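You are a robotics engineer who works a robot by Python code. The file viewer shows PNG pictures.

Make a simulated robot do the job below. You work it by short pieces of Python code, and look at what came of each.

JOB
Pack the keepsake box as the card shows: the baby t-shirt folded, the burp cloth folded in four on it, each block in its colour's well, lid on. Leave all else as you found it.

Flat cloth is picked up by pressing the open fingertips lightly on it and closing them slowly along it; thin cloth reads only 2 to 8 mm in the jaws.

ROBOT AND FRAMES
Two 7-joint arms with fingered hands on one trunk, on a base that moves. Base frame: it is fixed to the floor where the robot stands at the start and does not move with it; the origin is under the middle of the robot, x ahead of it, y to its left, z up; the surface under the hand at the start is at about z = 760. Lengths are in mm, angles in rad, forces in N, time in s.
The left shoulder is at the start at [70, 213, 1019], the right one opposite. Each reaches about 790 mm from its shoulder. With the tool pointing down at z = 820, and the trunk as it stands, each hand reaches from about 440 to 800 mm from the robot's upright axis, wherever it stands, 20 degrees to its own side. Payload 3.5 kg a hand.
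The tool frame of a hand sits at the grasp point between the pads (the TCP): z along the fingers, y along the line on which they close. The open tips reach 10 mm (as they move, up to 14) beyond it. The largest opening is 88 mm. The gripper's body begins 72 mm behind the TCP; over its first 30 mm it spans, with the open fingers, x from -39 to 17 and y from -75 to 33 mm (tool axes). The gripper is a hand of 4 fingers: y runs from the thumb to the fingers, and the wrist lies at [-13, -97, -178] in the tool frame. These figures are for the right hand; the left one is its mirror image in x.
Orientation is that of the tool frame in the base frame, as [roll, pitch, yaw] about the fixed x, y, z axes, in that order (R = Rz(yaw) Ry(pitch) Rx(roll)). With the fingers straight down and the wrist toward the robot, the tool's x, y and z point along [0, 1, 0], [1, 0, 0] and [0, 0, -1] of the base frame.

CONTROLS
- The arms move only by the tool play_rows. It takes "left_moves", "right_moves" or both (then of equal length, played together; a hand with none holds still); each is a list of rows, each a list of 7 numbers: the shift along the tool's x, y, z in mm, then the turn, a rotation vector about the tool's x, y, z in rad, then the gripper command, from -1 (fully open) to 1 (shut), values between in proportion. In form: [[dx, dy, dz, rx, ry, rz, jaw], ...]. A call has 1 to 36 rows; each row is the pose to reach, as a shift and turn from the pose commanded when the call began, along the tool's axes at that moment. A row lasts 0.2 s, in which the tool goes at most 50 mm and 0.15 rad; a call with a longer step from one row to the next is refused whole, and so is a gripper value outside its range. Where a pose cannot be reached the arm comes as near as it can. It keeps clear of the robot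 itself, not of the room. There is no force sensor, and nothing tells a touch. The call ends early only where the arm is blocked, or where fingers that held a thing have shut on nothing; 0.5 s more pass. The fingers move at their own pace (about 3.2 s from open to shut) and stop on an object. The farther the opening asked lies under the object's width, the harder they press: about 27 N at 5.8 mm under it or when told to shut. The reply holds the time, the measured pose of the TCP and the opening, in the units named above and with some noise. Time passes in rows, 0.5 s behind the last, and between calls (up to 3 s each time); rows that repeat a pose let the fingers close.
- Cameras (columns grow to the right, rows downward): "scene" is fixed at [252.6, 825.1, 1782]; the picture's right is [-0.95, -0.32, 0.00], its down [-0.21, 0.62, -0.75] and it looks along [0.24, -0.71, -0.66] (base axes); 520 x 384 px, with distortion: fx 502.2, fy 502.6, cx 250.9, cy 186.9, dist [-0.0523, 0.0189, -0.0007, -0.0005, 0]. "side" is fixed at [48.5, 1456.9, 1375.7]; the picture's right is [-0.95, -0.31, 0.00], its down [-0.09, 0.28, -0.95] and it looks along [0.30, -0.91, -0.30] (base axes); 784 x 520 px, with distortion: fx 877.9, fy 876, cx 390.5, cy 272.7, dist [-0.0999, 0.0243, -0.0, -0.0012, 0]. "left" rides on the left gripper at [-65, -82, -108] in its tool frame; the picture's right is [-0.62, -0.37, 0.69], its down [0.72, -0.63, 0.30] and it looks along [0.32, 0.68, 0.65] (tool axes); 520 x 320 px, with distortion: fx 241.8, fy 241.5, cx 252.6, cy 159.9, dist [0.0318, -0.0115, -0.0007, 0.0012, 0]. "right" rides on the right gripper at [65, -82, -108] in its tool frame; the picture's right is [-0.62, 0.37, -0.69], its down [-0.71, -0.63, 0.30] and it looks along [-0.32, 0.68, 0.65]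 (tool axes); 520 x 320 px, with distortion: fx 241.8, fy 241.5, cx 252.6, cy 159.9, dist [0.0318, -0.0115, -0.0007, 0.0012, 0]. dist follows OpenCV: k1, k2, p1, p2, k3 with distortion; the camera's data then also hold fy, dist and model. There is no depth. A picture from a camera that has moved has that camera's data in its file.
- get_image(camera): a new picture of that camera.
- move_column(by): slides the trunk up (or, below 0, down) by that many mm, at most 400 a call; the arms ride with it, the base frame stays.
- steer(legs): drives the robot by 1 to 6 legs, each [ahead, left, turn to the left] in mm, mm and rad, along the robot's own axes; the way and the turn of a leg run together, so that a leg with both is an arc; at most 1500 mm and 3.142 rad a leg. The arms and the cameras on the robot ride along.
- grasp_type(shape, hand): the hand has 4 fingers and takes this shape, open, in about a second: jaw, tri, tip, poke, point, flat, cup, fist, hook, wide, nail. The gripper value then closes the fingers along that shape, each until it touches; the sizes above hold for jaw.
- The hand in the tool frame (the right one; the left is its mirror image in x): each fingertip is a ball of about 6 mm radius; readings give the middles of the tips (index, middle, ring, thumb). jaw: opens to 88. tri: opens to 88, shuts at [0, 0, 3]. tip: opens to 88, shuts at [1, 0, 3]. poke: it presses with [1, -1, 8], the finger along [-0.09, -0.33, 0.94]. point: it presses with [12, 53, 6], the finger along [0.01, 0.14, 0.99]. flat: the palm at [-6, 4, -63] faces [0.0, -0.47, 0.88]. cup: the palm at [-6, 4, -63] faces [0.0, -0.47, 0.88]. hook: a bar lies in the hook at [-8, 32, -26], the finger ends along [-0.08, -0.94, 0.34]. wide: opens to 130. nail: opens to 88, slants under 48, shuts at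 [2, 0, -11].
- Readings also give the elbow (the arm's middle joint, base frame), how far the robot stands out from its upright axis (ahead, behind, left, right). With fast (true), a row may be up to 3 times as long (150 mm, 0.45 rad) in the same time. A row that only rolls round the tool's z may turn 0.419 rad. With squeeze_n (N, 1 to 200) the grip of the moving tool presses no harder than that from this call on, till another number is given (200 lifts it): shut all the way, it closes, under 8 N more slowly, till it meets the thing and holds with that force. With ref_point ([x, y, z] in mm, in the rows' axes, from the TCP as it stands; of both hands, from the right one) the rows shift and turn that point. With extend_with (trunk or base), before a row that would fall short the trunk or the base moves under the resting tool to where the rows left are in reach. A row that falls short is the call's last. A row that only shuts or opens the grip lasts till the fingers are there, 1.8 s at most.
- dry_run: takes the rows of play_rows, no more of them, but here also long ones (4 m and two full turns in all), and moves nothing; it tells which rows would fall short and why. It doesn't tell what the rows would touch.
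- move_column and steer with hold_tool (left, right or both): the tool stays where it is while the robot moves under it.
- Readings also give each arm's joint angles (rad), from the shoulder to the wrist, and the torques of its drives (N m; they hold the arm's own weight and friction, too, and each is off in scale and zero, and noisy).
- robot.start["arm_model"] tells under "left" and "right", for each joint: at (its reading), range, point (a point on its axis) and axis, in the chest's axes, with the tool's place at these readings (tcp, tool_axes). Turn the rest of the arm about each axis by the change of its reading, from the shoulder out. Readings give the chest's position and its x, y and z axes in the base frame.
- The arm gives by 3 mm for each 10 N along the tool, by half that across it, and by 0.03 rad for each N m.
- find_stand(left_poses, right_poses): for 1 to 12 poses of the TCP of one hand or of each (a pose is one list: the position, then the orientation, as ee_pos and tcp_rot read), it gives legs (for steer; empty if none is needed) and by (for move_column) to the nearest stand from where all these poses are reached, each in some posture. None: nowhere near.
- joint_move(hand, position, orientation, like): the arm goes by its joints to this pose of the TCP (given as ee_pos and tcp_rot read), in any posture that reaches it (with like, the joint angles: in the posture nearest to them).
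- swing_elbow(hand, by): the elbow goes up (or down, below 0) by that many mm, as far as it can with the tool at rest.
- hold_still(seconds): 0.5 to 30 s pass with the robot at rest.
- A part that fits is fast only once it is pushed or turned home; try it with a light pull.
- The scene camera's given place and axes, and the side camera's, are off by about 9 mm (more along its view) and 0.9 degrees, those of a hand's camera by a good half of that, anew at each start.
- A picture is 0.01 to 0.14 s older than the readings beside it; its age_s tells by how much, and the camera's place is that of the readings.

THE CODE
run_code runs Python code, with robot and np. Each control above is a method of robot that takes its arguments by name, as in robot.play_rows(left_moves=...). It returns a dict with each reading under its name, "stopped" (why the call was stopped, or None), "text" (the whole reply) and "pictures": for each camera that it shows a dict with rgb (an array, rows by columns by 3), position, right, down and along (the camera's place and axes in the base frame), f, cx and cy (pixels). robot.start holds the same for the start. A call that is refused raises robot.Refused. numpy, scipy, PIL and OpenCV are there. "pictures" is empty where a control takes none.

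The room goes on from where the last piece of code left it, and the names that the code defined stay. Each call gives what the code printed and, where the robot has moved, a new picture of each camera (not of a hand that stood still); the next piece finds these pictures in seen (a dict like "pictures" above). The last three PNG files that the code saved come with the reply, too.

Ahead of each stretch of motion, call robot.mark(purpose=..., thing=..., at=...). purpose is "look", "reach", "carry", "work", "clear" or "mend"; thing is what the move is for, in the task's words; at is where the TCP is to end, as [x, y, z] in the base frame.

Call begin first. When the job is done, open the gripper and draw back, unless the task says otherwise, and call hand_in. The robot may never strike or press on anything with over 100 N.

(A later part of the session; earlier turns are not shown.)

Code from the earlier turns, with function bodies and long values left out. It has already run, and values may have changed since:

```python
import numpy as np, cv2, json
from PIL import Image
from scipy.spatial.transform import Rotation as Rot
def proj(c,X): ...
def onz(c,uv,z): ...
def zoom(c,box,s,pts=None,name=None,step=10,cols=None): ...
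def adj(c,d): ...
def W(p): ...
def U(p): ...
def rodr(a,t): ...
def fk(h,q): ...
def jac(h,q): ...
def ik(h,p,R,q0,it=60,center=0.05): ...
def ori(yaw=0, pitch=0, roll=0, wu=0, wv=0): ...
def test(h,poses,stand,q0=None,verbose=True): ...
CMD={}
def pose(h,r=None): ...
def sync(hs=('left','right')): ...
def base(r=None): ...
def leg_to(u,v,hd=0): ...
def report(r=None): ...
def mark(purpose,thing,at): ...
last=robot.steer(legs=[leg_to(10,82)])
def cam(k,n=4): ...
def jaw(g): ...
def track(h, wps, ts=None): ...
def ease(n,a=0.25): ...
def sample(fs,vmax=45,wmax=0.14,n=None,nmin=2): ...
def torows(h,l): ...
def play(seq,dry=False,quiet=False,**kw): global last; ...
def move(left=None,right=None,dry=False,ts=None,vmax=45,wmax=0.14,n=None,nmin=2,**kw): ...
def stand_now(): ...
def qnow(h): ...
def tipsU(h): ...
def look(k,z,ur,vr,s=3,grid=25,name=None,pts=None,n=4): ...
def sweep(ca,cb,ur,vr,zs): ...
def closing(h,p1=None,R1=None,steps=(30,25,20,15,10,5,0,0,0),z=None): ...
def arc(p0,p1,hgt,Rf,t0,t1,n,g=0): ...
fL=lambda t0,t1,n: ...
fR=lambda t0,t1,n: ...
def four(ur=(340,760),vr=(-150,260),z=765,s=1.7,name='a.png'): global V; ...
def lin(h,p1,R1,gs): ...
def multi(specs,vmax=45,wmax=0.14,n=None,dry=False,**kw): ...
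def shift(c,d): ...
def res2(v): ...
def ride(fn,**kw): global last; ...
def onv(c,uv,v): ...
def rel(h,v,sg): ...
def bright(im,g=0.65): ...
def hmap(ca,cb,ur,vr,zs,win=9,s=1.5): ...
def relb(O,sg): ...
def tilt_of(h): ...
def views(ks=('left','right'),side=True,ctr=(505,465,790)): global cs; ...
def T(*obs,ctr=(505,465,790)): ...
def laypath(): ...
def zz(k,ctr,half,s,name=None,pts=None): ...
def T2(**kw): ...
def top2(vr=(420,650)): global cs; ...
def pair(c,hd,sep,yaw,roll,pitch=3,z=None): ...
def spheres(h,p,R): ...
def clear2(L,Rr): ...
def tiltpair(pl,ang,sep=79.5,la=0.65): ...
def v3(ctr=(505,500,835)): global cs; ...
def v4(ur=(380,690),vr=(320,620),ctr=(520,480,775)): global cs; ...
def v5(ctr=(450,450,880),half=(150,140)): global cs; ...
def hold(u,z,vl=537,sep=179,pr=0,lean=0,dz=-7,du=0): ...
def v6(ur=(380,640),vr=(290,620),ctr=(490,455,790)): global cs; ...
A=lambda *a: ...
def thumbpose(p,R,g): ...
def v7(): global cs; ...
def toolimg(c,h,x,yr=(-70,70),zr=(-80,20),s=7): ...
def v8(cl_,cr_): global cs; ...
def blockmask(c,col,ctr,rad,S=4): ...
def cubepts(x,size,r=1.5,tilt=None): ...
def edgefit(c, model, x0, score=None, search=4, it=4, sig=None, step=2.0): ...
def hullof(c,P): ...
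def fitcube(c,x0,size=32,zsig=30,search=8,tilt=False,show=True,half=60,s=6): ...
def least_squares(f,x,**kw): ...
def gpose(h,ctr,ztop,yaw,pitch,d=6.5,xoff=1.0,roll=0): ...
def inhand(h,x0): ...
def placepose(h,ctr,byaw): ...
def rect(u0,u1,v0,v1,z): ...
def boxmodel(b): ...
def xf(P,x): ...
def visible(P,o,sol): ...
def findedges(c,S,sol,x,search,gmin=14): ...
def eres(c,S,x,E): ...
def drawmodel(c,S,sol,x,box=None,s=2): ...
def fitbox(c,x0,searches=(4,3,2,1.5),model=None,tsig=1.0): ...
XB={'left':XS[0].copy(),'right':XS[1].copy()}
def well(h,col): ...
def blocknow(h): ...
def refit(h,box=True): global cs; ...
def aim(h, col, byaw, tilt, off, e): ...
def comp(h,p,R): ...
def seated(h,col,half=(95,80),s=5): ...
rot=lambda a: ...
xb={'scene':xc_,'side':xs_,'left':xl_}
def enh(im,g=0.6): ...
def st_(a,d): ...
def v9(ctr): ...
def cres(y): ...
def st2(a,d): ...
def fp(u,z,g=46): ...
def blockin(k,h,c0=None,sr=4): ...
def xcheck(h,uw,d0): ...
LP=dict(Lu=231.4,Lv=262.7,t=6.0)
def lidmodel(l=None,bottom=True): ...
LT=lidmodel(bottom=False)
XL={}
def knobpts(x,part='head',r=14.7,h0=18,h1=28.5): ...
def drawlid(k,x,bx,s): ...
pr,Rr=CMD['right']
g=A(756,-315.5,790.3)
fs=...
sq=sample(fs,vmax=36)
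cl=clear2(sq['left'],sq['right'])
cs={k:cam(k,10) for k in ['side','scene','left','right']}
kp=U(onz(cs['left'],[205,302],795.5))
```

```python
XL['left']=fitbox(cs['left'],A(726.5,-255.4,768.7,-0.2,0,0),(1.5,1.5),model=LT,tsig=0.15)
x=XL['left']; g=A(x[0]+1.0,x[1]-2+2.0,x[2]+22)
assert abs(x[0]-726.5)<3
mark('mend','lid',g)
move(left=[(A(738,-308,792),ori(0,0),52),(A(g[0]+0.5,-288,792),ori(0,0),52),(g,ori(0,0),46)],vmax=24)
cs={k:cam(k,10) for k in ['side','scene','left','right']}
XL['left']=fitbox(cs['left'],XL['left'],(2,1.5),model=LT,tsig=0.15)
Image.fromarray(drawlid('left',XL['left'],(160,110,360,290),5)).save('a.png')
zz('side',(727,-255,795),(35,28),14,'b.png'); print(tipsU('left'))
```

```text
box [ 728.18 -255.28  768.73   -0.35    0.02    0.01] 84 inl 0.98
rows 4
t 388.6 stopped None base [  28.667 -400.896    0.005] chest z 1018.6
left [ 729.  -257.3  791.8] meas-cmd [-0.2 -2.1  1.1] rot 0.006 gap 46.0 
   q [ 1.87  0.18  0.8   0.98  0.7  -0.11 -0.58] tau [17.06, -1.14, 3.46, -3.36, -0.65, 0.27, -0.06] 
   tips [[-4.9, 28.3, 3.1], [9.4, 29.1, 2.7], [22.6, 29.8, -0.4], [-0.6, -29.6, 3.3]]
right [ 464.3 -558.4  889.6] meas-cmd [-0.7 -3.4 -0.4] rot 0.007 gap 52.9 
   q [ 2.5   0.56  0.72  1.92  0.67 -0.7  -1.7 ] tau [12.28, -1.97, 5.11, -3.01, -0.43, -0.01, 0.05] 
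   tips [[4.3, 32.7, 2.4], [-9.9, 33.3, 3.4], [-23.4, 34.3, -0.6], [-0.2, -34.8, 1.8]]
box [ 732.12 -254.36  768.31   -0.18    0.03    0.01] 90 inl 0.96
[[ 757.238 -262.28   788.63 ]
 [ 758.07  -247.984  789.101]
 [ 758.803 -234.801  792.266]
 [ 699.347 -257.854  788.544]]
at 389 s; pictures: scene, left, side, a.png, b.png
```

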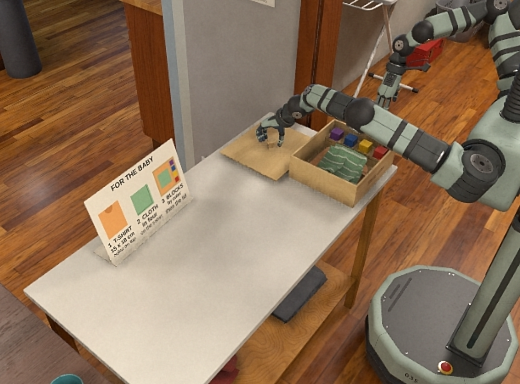

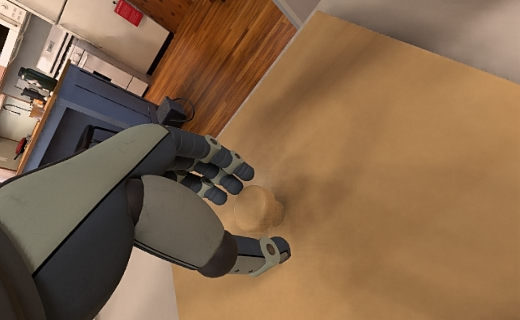

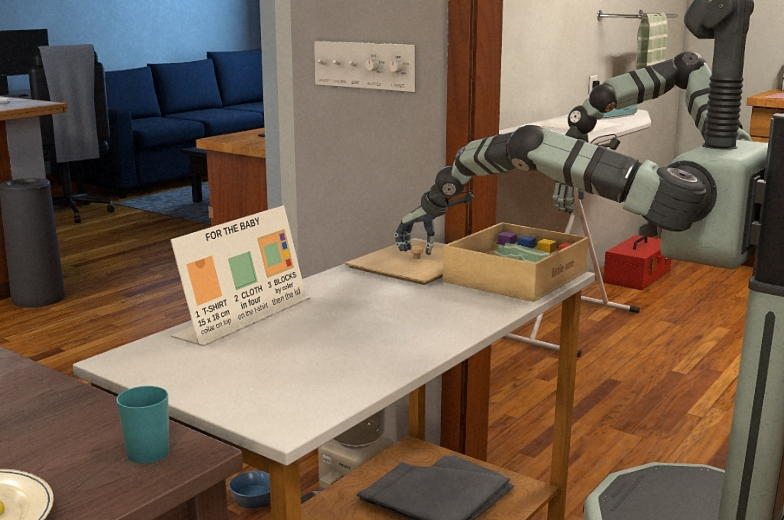

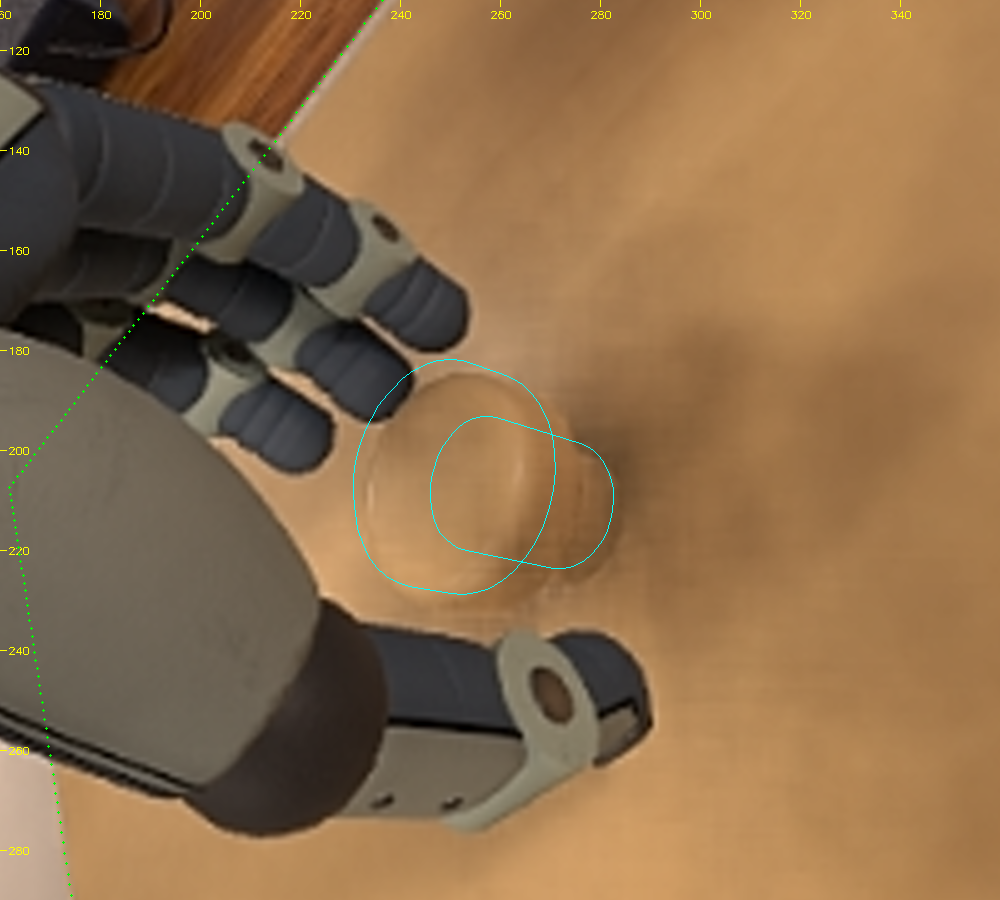

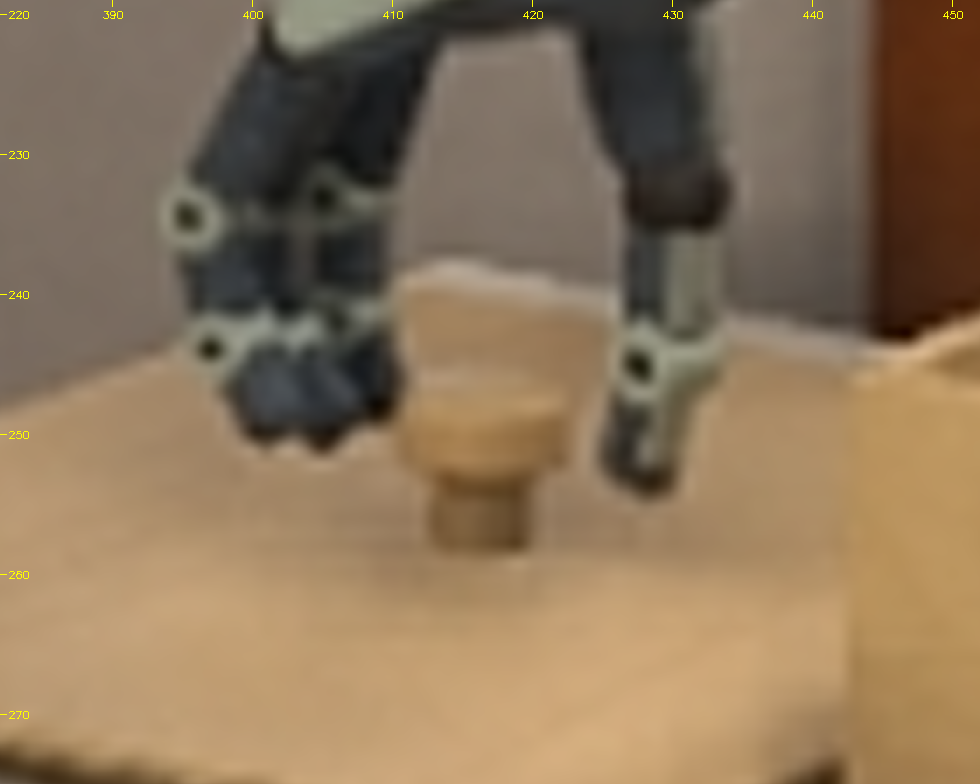

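```python
p,R=CMD['left']; p=p+A(0,0,-1.2)
mark('reach','lid',p)
play({'left':[(p,R,36),(p,R,28),(p,R,20),(p,R,18)]},squeeze_n=30)
if 22<last['left_finger_gap']<31:
    mark('carry','lid',p+A(2,0,105))
    play({'left':[(p+A(0.3,0,5),R,18),(p+A(1,0,16),R,18),(p+A(2,0,36),R,18)]})
cs={k:cam(k,10) for k in ['side','scene','left','right']}
XL['left']=fitbox(cs['left'],A(*(pose('left')[0]+A(0,2,-22.5)),0,0,0),(4,3,2),model=LT,tsig=1.0)
Image.fromarray(drawlid('left',XL['left'],(120,0,520,320),3)).save('a.png')
zz('side',(700,-255,810),(100,50),7,'b.png'); print(tipsU('left'))
```

```text
rows 4
t 390.7 stopped None base [  28.667 -400.896    0.005] chest z 1018.6
left [ 728.8 -257.9  790.6] meas-cmd [-0.3 -2.6  1.1] rot 0.005 gap 21.9 
   q [ 1.87  0.18  0.8   0.98  0.7  -0.11 -0.57] tau [17.45, -1.17, 3.31, -3.52, -0.54, 0.31, -0.03] 
   tips [[-5.8, 17.3, 2.6], [9.5, 17.8, 2.6], [23.1, 13.6, 0.4], [0.1, -17.4, 1.6]]
right [ 464.4 -558.5  889.6] meas-cmd [-0.6 -3.5 -0.4] rot 0.007 gap 52.9 
   q [ 2.5   0.56  0.72  1.92  0.67 -0.7  -1.7 ] tau [11.84, -2.1, 5.11, -3.01, -0.41, -0.05, 0.01] 
   tips [[4.3, 32.7, 2.4], [-9.9, 33.3, 3.4], [-23.4, 34.3, -0.6], [-0.2, -34.8, 1.8]]
box [ 733.48 -254.1   768.28   -0.25    0.11    0.81] 94 inl 0.96
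[[ 746.124 -263.694  787.943]
 [ 746.626 -248.394  788.019]
 [ 742.432 -234.804  790.294]
 [ 711.426 -257.793  789.028]]
at 391 s; pictures: scene, left, side, a.png, b.png
```

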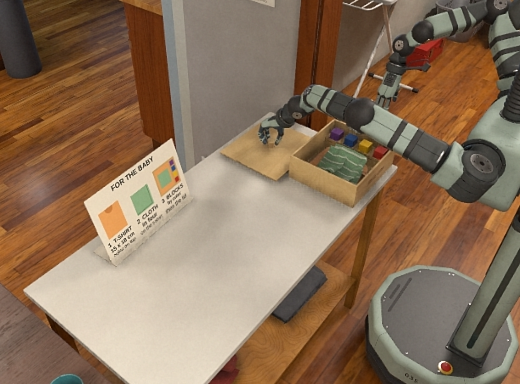

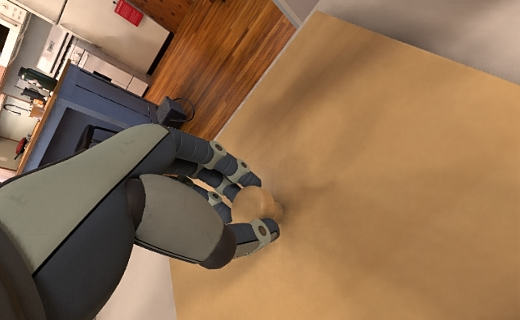

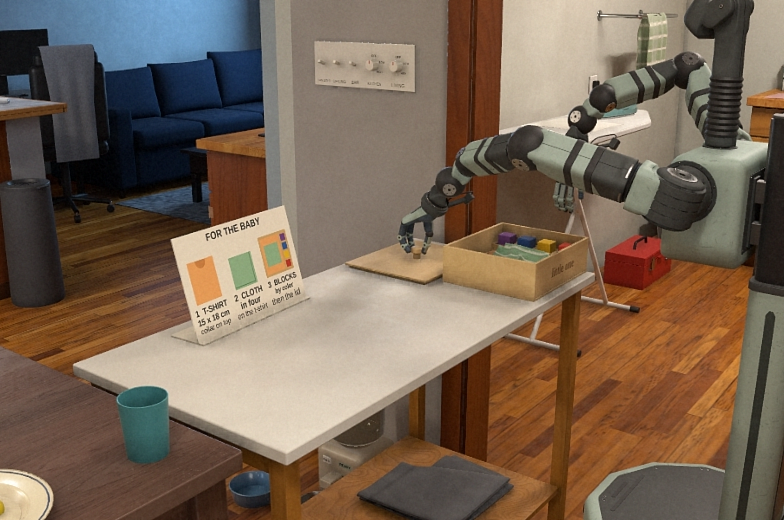

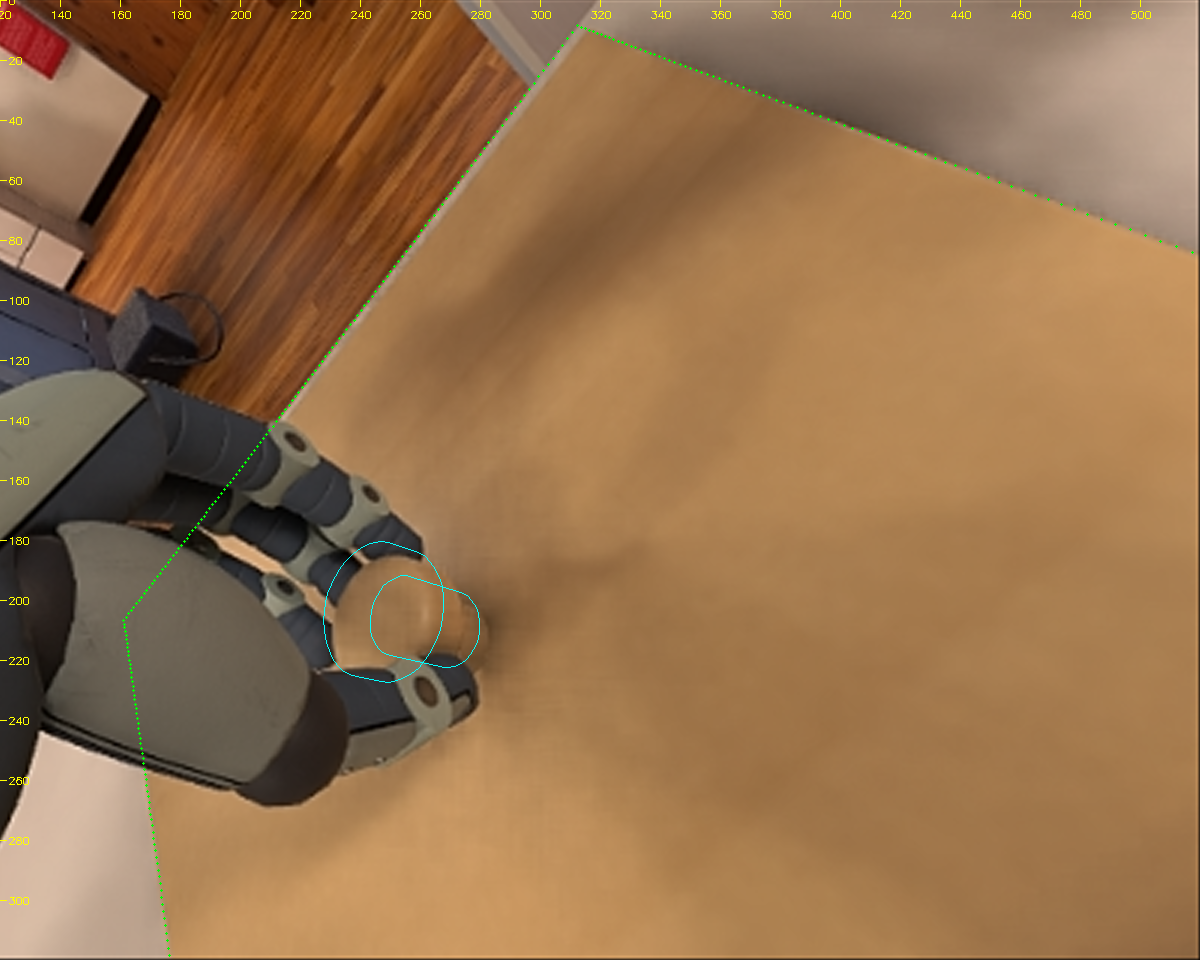

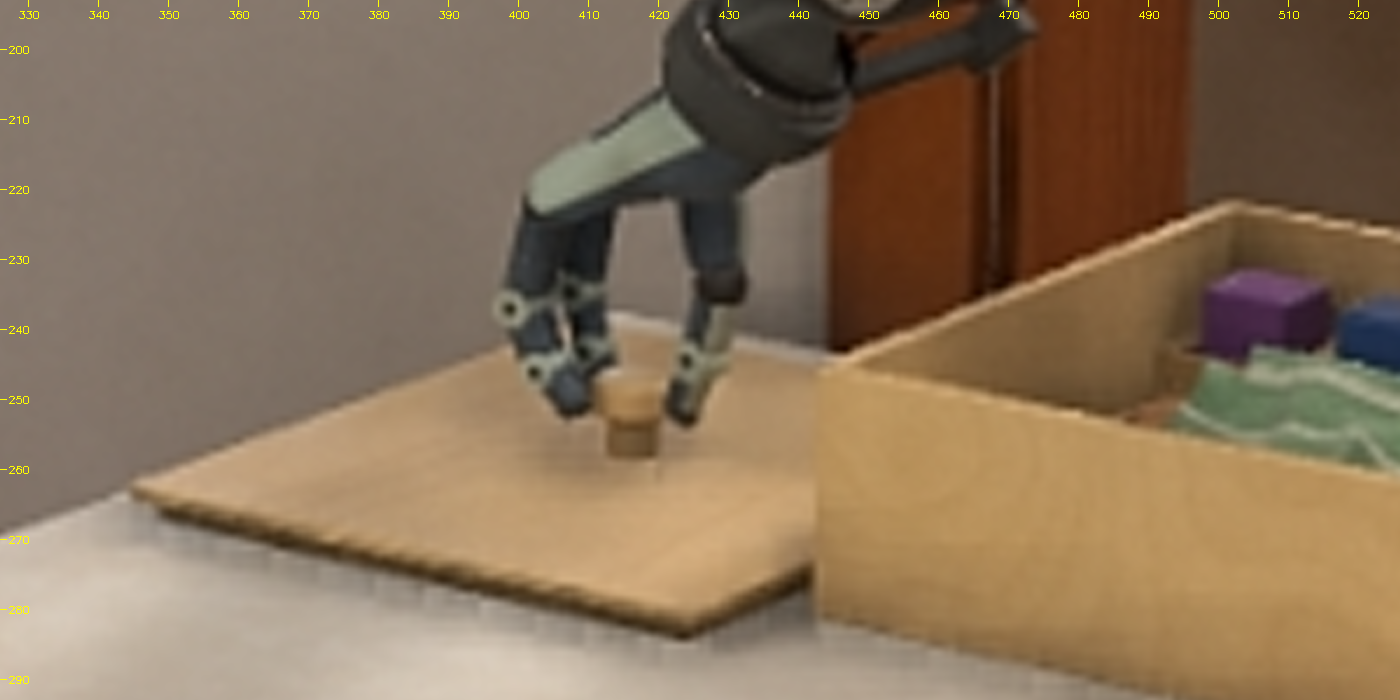

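```python
p,R=CMD['left']
mark('carry','lid',p+A(3,0,105))
play({'left':[(p,R,12),(p+A(0.3,0,4),R,12),(p+A(1,0,15),R,12),(p+A(2,0,34),R,12),(p+A(3,0,52),R,12)]})
cs={k:cam(k,10) for k in ['side','scene','left','right']}
XL['left']=fitbox(cs['left'],A(*(pose('left')[0]+A(0,2,-22.5)),0,0,0),(4,3,2),model=LT,tsig=1.0)
Image.fromarray(drawlid('left',XL['left'],(120,0,520,320),3)).save('a.png')
zz('side',(700,-255,830),(100,50),7,'b.png'); print(tipsU('left'))
```

```text
rows 5
t 392.2 stopped None base [  28.667 -400.896    0.005] chest z 1018.6
left [ 730.9 -257.6  841.9] meas-cmd [-1.2 -2.3  0.4] rot 0.007 gap 18.4 
   q [ 1.97  0.16  0.8   0.96  0.75 -0.2  -0.58] tau [19.26, -0.15, 3.89, -4.15, -0.78, 0.63, 0.04] 
   tips [[-9.6, 13.3, 1.5], [9.5, 20.0, 5.0], [22.9, 11.2, 0.3], [2.7, -13.6, 1.2]]
right [ 464.5 -558.3  889.5] meas-cmd [-0.5 -3.3 -0.5] rot 0.007 gap 52.9 
   q [ 2.5   0.56  0.72  1.92  0.67 -0.7  -1.7 ] tau [11.51, -2.58, 5.05, -3.43, -0.46, -0.06, 0.02] 
   tips [[4.3, 32.7, 2.4], [-9.9, 33.3, 3.4], [-23.4, 34.3, -0.6], [-0.2, -34.8, 1.8]]
box [ 719.31 -245.77  824.62   -3.49   -8.28    0.26] 57 inl 0.60
[[ 744.22  -267.234  840.304]
 [ 750.949 -248.131  836.876]
 [ 742.195 -234.736  841.674]
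 [ 717.348 -254.878  840.762]]
at 392 s; pictures: scene, left, side, a.png, b.png
```

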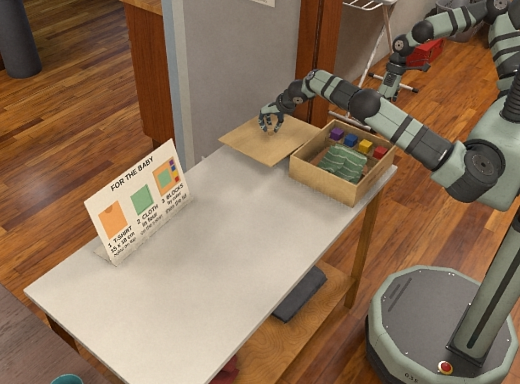

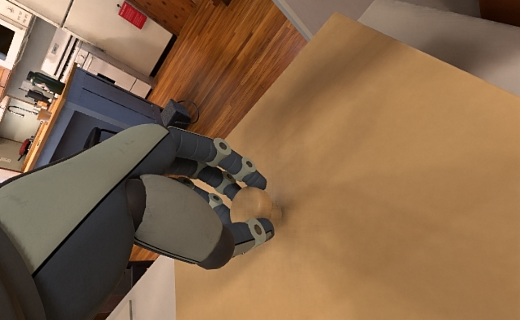

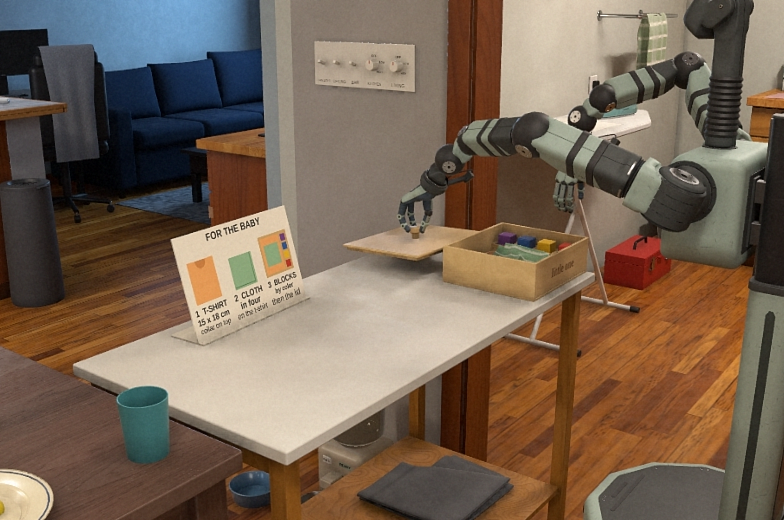

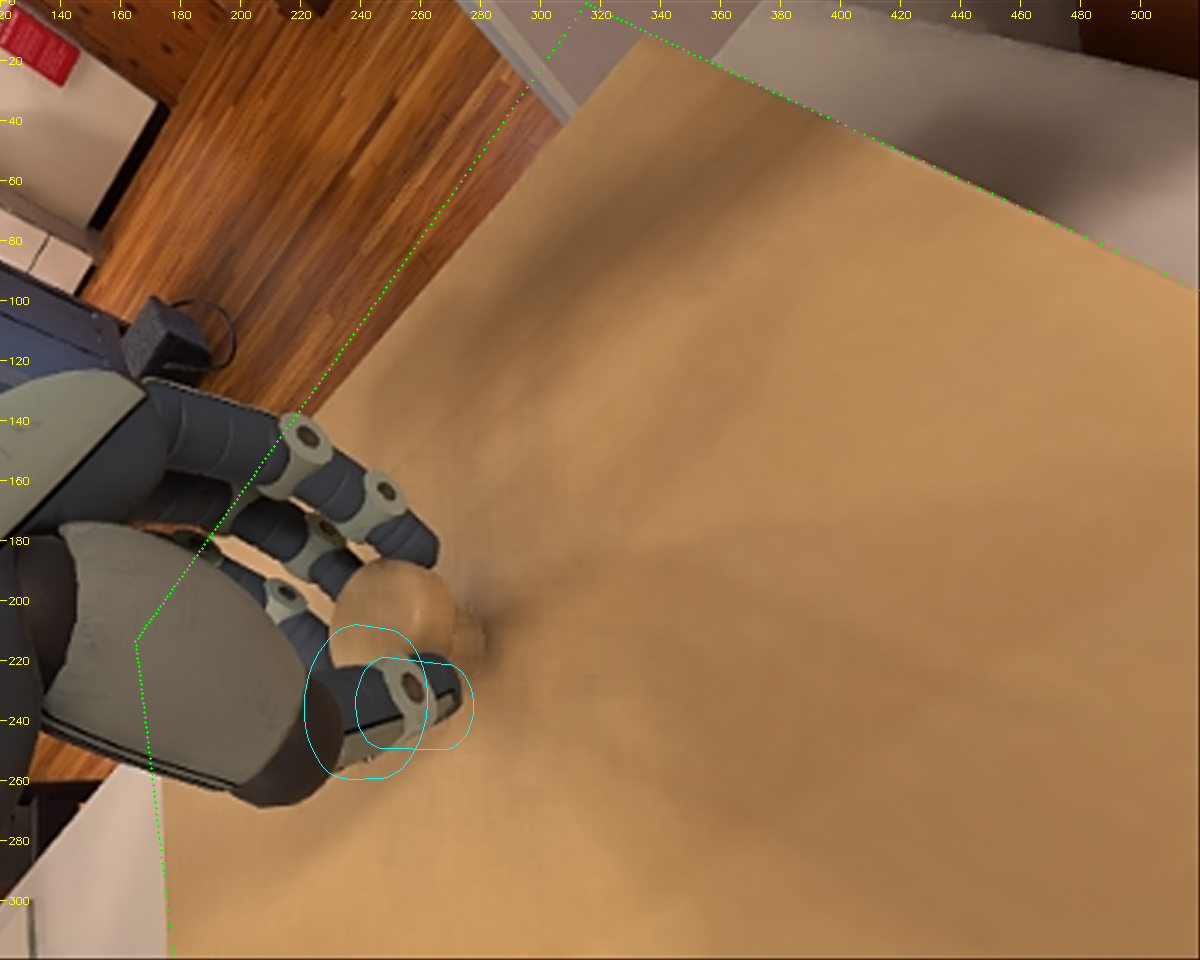

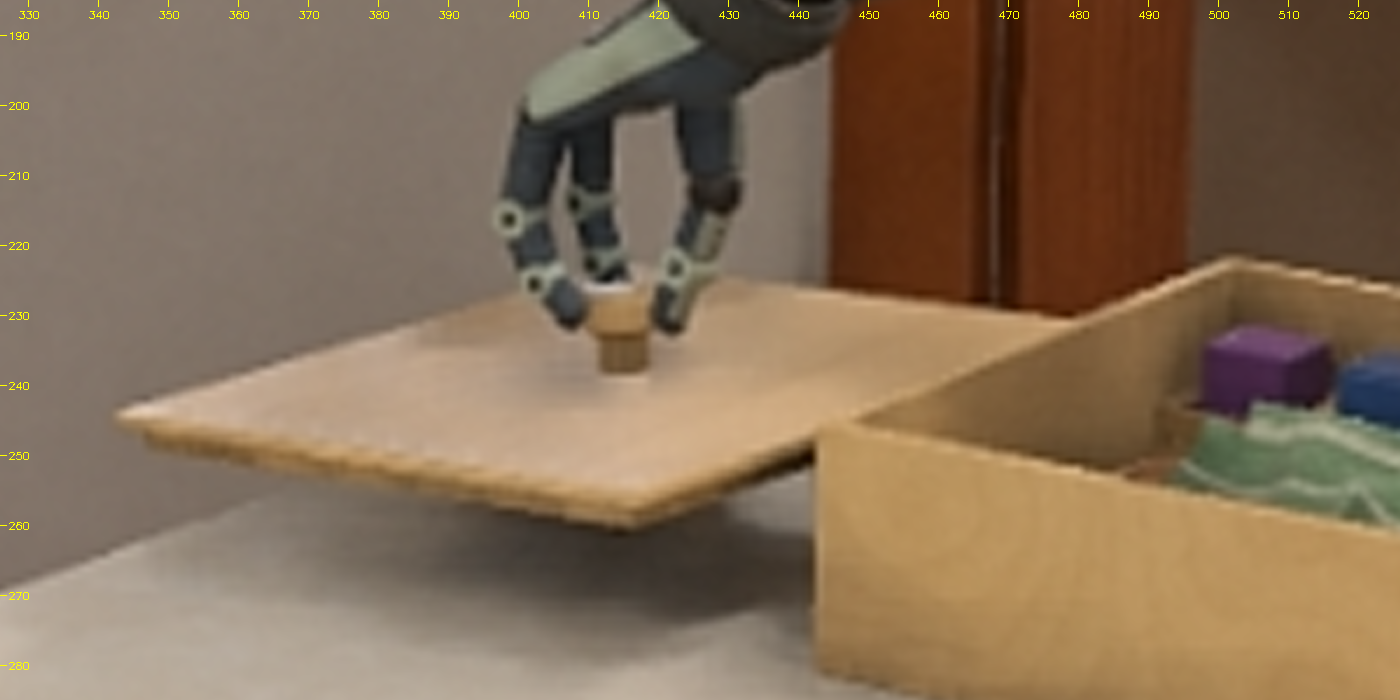

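```python
def knobfit(k,x):
    cc=cs[k]; model=lambda y:hullof(cc,knobpts(np.r_[y[:3],x[3:]],'head',r=14.3,h0=16,h1=27.5))
    y,Q,q=edgefit(cc,model,x[:3],cc['rgb'].astype(np.float32),2.5,4,[3,3,1.0],step=1.0)
    return y,q
def knobpts(x,part='head',r=14.3,h0=16,h1=27.5):
    a=np.linspace(0,2*np.pi,40,endpoint=False); C=np.c_[np.cos(a),np.sin(a),0*a]
    if part=='head': P=np.vstack([C*(r-1.5)+A(0,0,h1),C*r+A(0,0,h1-1.5),C*r+A(0,0,h0+1.5),C*(r-1.5)+A(0,0,h0)])
    else: P=np.vstack([C*8.7,C*8.7+A(0,0,h0)])
    return xf(P,x)
p,R=pose('left')
XL['left']=fitbox(cs['left'],A(*(p+A(2.5,4.5,-22.5)),-5,0,0),(8,5,3,2),model=LT,tsig=2.0)
Image.fromarray(drawlid('left',XL['left'],(120,0,520,320),3)).save('a.png')
cs.update({k:cam(k,24) for k in ['side','scene']})
x=XL['left']+A(0,0,0,0,0,0)
Image.fromarray(drawlid('scene',x,(210,100,330,180),11)).save('b.png')
Image.fromarray(drawlid('side',x,(335,205,490,275),9)).save('c.png')
```

```text
box [ 726.88 -242.93  829.51   -4.91  -11.73    8.36] 60 inl 0.72
at 392 s; pictures: a.png, b.png, c.png
```

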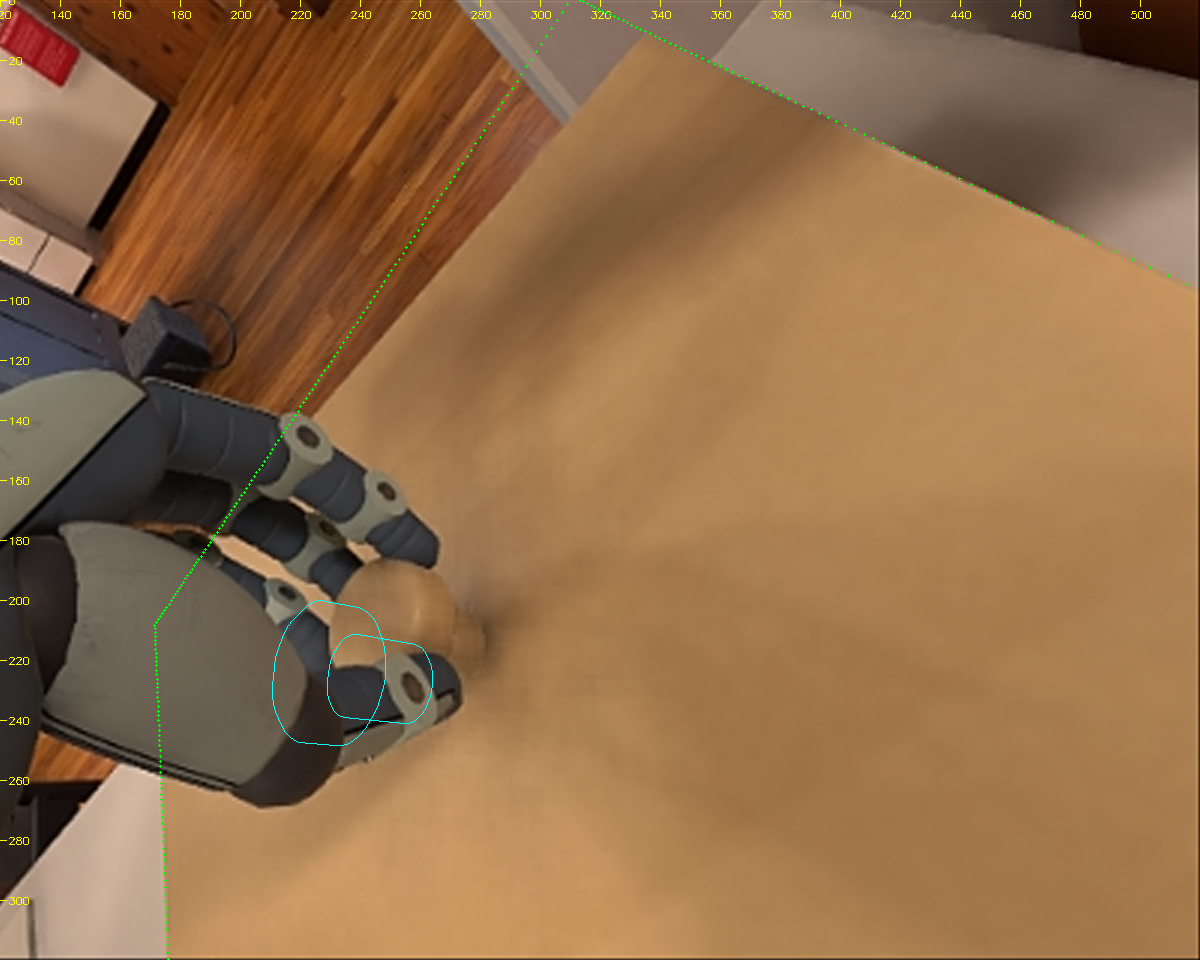

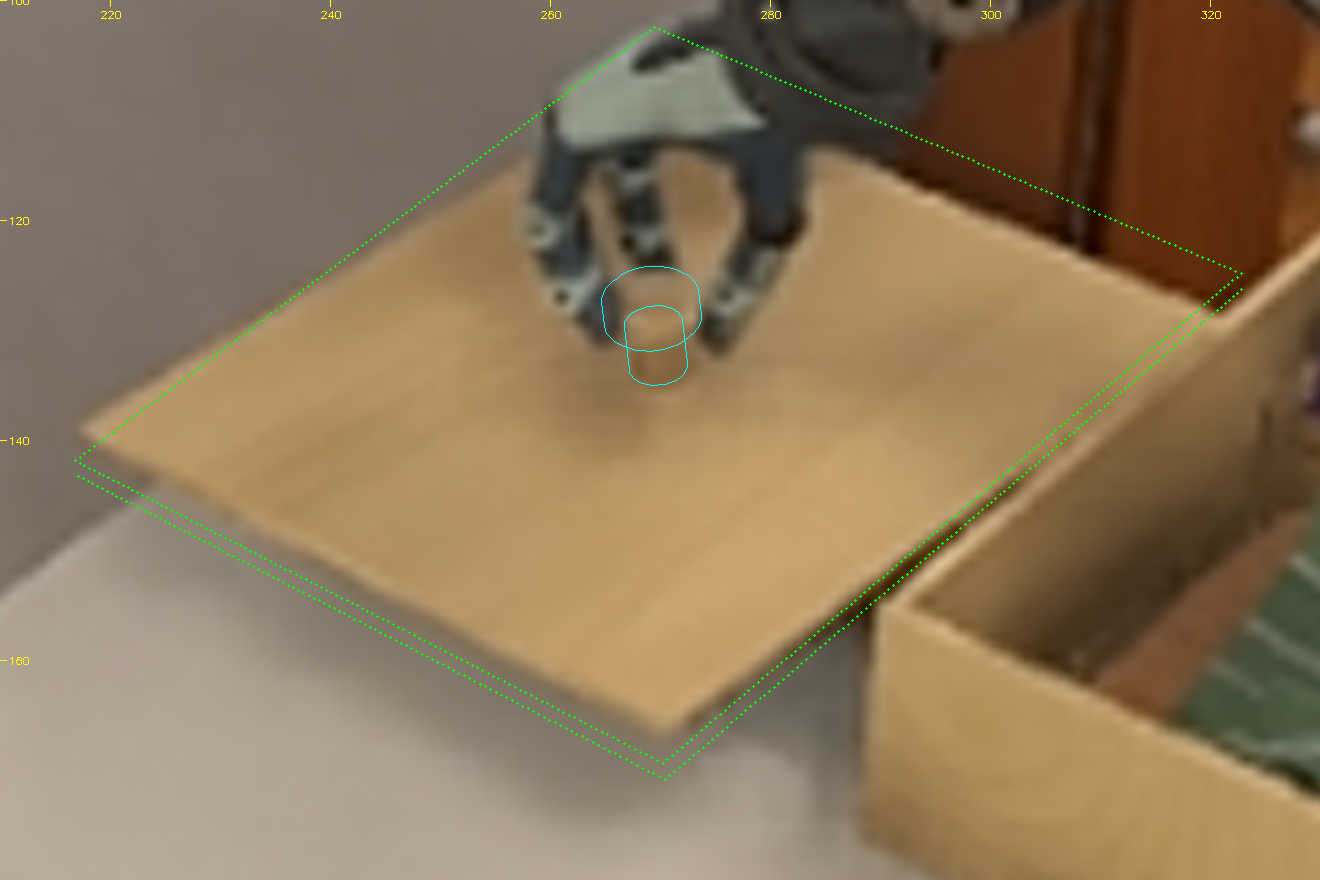

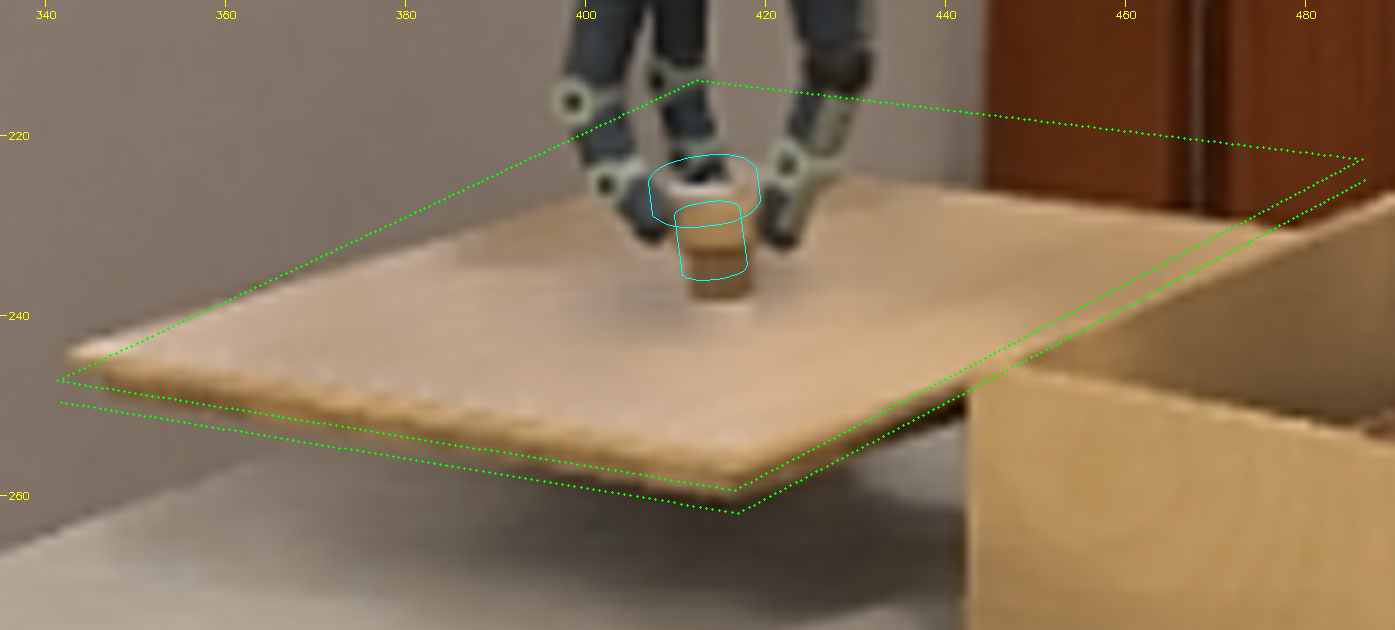

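```python
a_,c_=LP['Lu']/2,LP['Lv']/2
pts=[('left',(a_,-c_,0),(337,12)),('side',(a_,c_,0),(342.3,243.7)),('side',(-a_,c_,0),(416.5,256.5)),('scene',(a_,c_,0),(217.5,139)),('scene',(-a_,c_,0),(270.3,166.3)),('side',(0,0,0),(415,237.5)),('left',(0,0,27.5),(245,206))]
f=lambda x:np.concatenate([proj(cs[k],W(xf(A(*P)[None],x)))[0]-q for k,P,q in pts])
o=least_squares(f,A(733,-253,819,-5,0,0)); print(o.x.round(2),f(o.x).round(1))
def lidjoint(x0,keys,searches=(3,2,1.5),off=None,wt=None):
    off=off or {}; x=np.array(x0,float); wt=wt or {}
    for s in searches:
        E={k:findedges(cs[k],*LT,x+np.r_[off.get(k,np.zeros(3)),0,0,0],s if k in('left','right') else min(s,1.5)) for k in keys}
        ff=lambda y:np.concatenate([wt.get(k,1)*eres(cs[k],LT[0],y+np.r_[off.get(k,np.zeros(3)),0,0,0],E[k]) for k in keys if len(E[k])]+[(y-x0)/A(5,5,2,5,5,5)])
        x=least_squares(ff,x,loss='cauchy',f_scale=0.4).x
    print('lid',x.round(2),{k:(len(E[k]),round((abs(eres(cs[k],LT[0],x+np.r_[off.get(k,np.zeros(3)),0,0,0],E[k]))<0.6).mean(),2)) for k in keys if len(E[k])}); return x
x=lidjoint(o.x,['left','scene'],(4,3,2,1.5)); XL['left']=x
Image.fromarray(drawlid('left',x,(120,0,520,320),3)).save('a.png')
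Image.fromarray(drawlid('scene',x,(210,100,330,180),11)).save('b.png')
Image.fromarray(drawlid('side',x,(335,205,490,275),9)).save('c.png')
```

```text
[ 731.62 -252.75  817.46   -5.32    1.22    7.48] [-0.2 -0.3 -0.5  0.4  0.  -0.7 -0.4 -0.3 -0.  -0.5  0.   1.   0.2  0.3]
lid [ 730.58 -251.75  818.9    -5.34   -0.45    7.62] {'left': (84, np.float64(0.87)), 'scene': (211, np.float64(0.83))}
at 392 s; pictures: a.png, b.png, c.png
```

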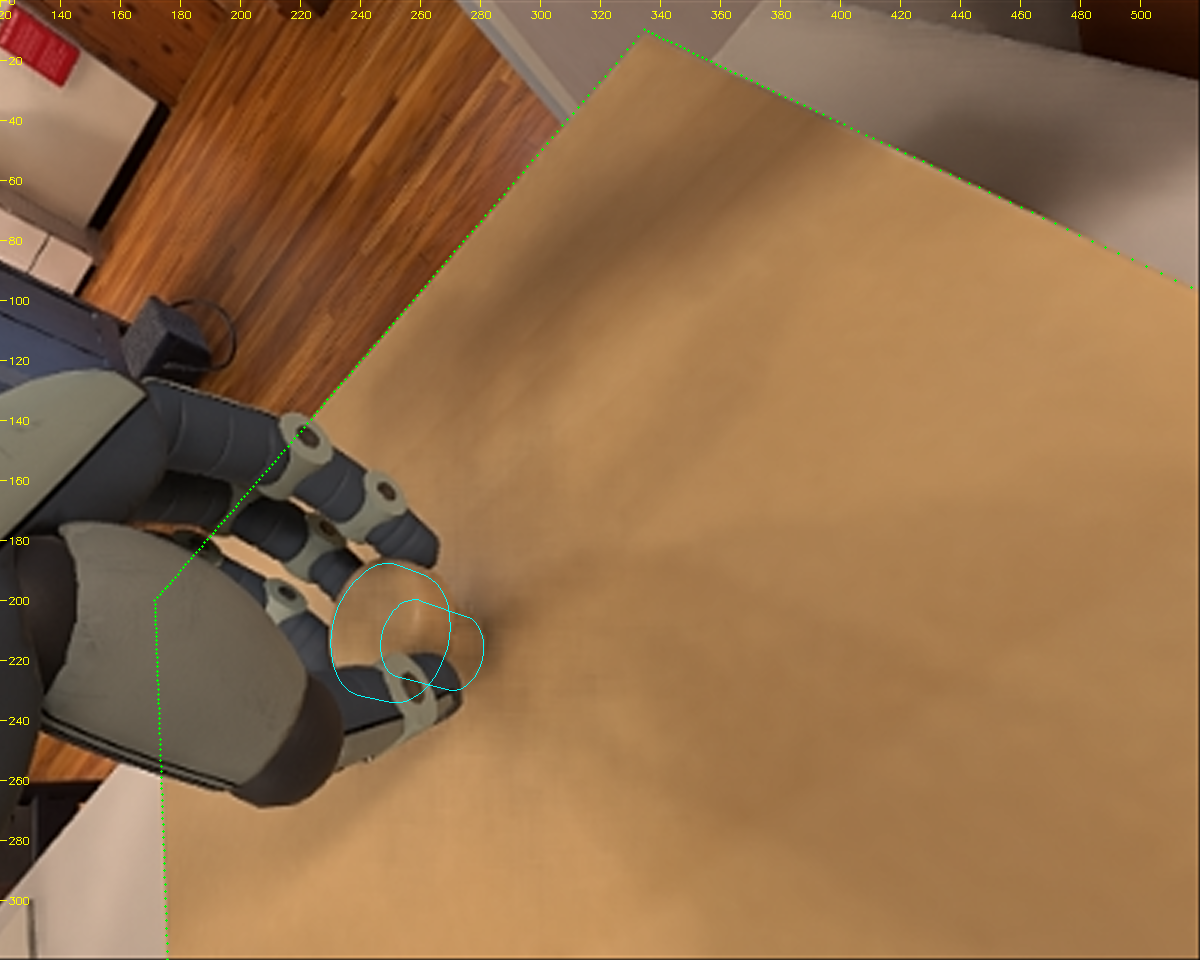

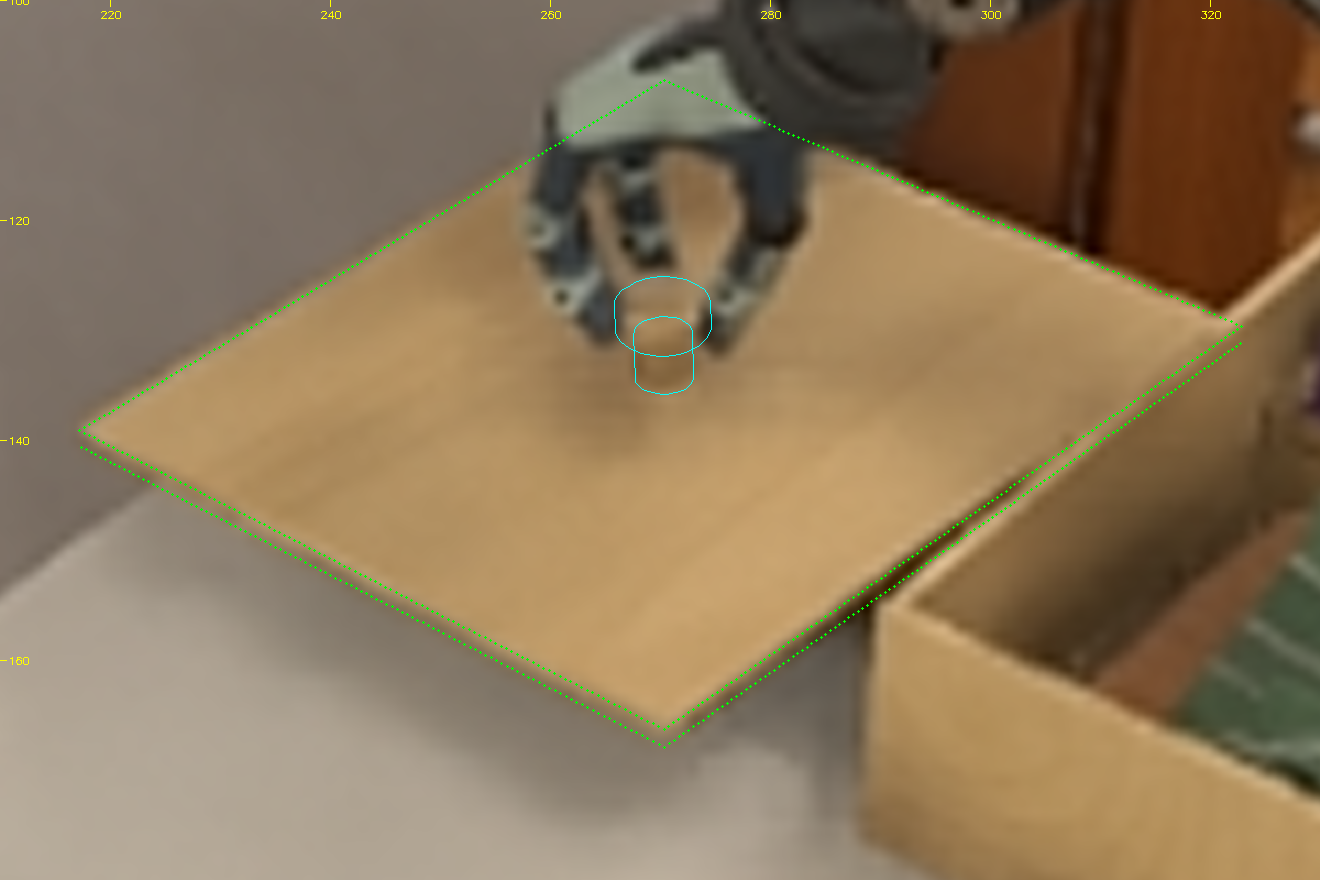

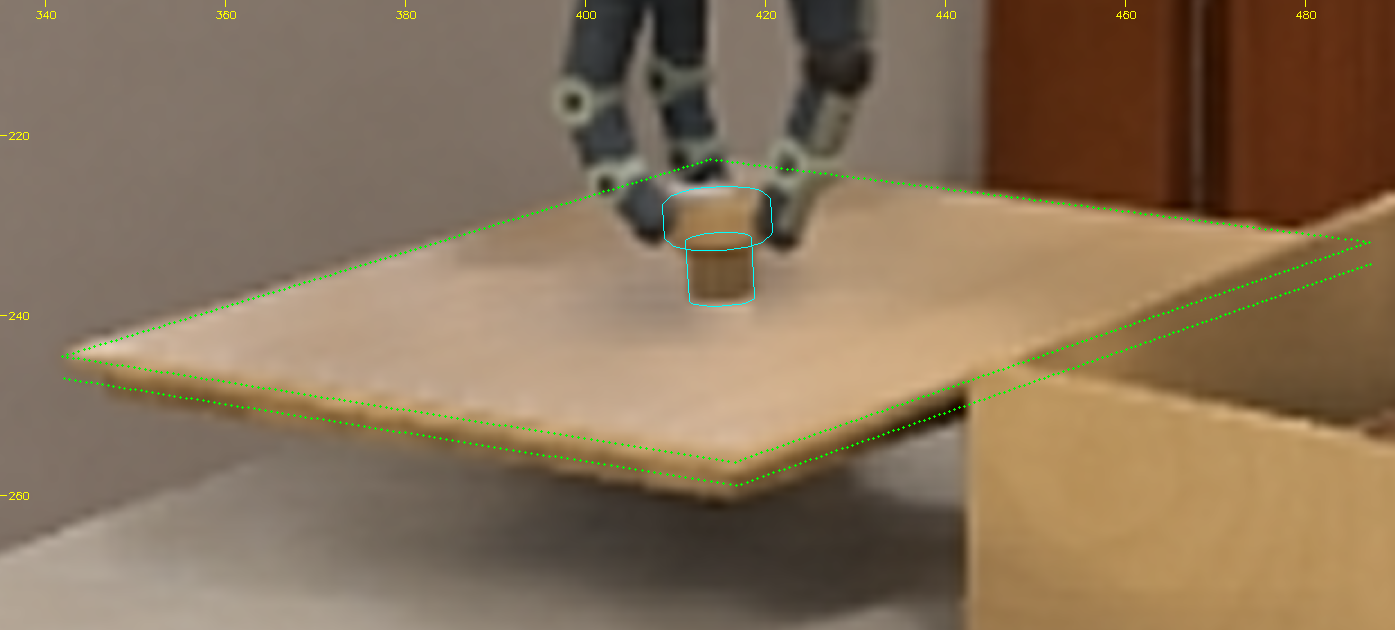

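```python
def Rof(x): return Rot.from_rotvec([x[4]/100,x[5]/100,0]).as_matrix()@Rot.from_euler('z',x[3],degrees=True).as_matrix()
def xof(c,R):
    yaw=np.degrees(np.arctan2(R[1,0]-R[0,1],R[0,0]+R[1,1])); tl=Rot.from_matrix(R@Rot.from_euler('z',-yaw,degrees=True).as_matrix()).as_rotvec()
    return np.r_[c,yaw,tl[:2]*100]
def setLH(x):
    global LH
    p,R=pose('left'); LH=(R.T@(x[:3]-p),R.T@Rof(x))
def lidnow():
    p,R=pose('left'); return xof(p+R@LH[0],R@LH[1])
def lidaim(x):
    R=Rof(x)@LH[1].T; p=x[:3]-R@LH[0]
    pm,Rm=pose('left'); dR=Rm@CMD['left'][1].T
    return p-(pm-CMD['left'][0]),dR.T@R
setLH(XL['left']); print(LH[0])
w=[lidaim(A(738,-253,845,-2.5,0,3.5)),lidaim(A(725,-258,886,0,0,0)),lidaim(A(610,-285,893,0,0,0)),lidaim(A(488,-307,880,0,0,0))]
for a in w: print(a[0].round(1))
test('left',w,stand_now(),qnow('left'))
sq=sample({'left':track('left',w,ts=[0.16,0.36,0.66,1])},vmax=38,wmax=0.06)
for s in sq['left']: print(s[0].round(),xof(s[0]+s[1]@LH[0],s[1]@LH[1]).round(1))
print(clear2(sq['left'],[CMD['right']]*len(sq['left'])))
```

```text
[ 5.743 -0.294 23.029]
[ 738.9 -256.7  867.6]
[ 725.4 -261.7  908.6]
[ 610.4 -288.7  915.6]
[ 488.4 -310.7  902.6]
left [ 739. -257.  868.] err 0.0 0.000 q [ 1.97  0.08  0.72  0.84  0.73 -0.27 -0.52] marg 0.48 j2 elbow [ 372. -181. 1116.]
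left [ 725. -262.  909.] err 0.0 0.000 q [ 2.1   0.09  0.72  0.98  0.78 -0.24 -0.43] marg 0.50 j2 elbow [ 358. -177. 1150.]
left [ 610. -289.  916.] err 0.0 0.000 q [ 2.36  0.25  0.83  1.66  0.91  0.   -0.11] marg 0.56 j5 elbow [ 311. -135. 1212.]
left [ 488. -311.  903.] err 0.0 0.000 q [2.53 0.25 0.93 2.18 1.02 0.1  0.32] marg 0.33 j4 elbow [ 273. -136. 1248.]
[ 734. -255.  844.] [ 733.5 -249.6  821.2   -4.9   -0.9    6.8]
[ 736. -256.  849.] [ 736.  -249.7  826.4   -4.3   -0.8    5.9]
[ 738. -256.  857.] [ 738.2 -250.1  834.3   -3.4   -0.7    4.7]
[ 739. -257.  868.] [ 739.3 -250.8  845.4   -2.3   -0.5    3.1]
[ 736. -258.  886.] [ 736.9 -252.2  863.1   -1.4   -0.5    1.8]
[ 730. -260.  903.] [ 731.  -254.2  880.3   -0.5   -0.5    0.5]
[ 721. -263.  910.] [ 721.8 -257.1  886.8    0.1   -0.5   -0.4]
[ 698. -269.  912.] [ 698.8 -263.   889.5    0.1   -0.5   -0.4]
[ 665. -277.  914.] [ 665.9 -270.8  891.4    0.1   -0.5   -0.4]
[ 630. -285.  915.] [ 631.1 -278.6  892.4    0.1   -0.5   -0.4]
[ 601. -291.  915.] [ 601.5 -284.8  892.5    0.1   -0.5   -0.4]
[ 573. -296.  914.] [ 574.1 -290.2  891.3    0.1   -0.5   -0.4]
[ 546. -301.  912.] [ 547.1 -295.2  888.9    0.1   -0.5   -0.4]
[ 524. -305.  909.] [ 524.5 -299.2  885.9    0.1   -0.5   -0.4]
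[ 507. -308.  906.] [ 507.5 -302.   883.1    0.1   -0.5   -0.4]
[ 495. -310.  904.] [ 495.8 -303.8  880.9    0.1   -0.5   -0.4]
[ 488. -311.  903.] [ 489.3 -304.8  879.6    0.1   -0.5   -0.4]
[208, 209, 210, 210, 209, 206, 199, 181, 158, 136, 122, 112, 106, 104, 106, 107, 109]
at 392 s; pictures: none, as the robot has not moved
```

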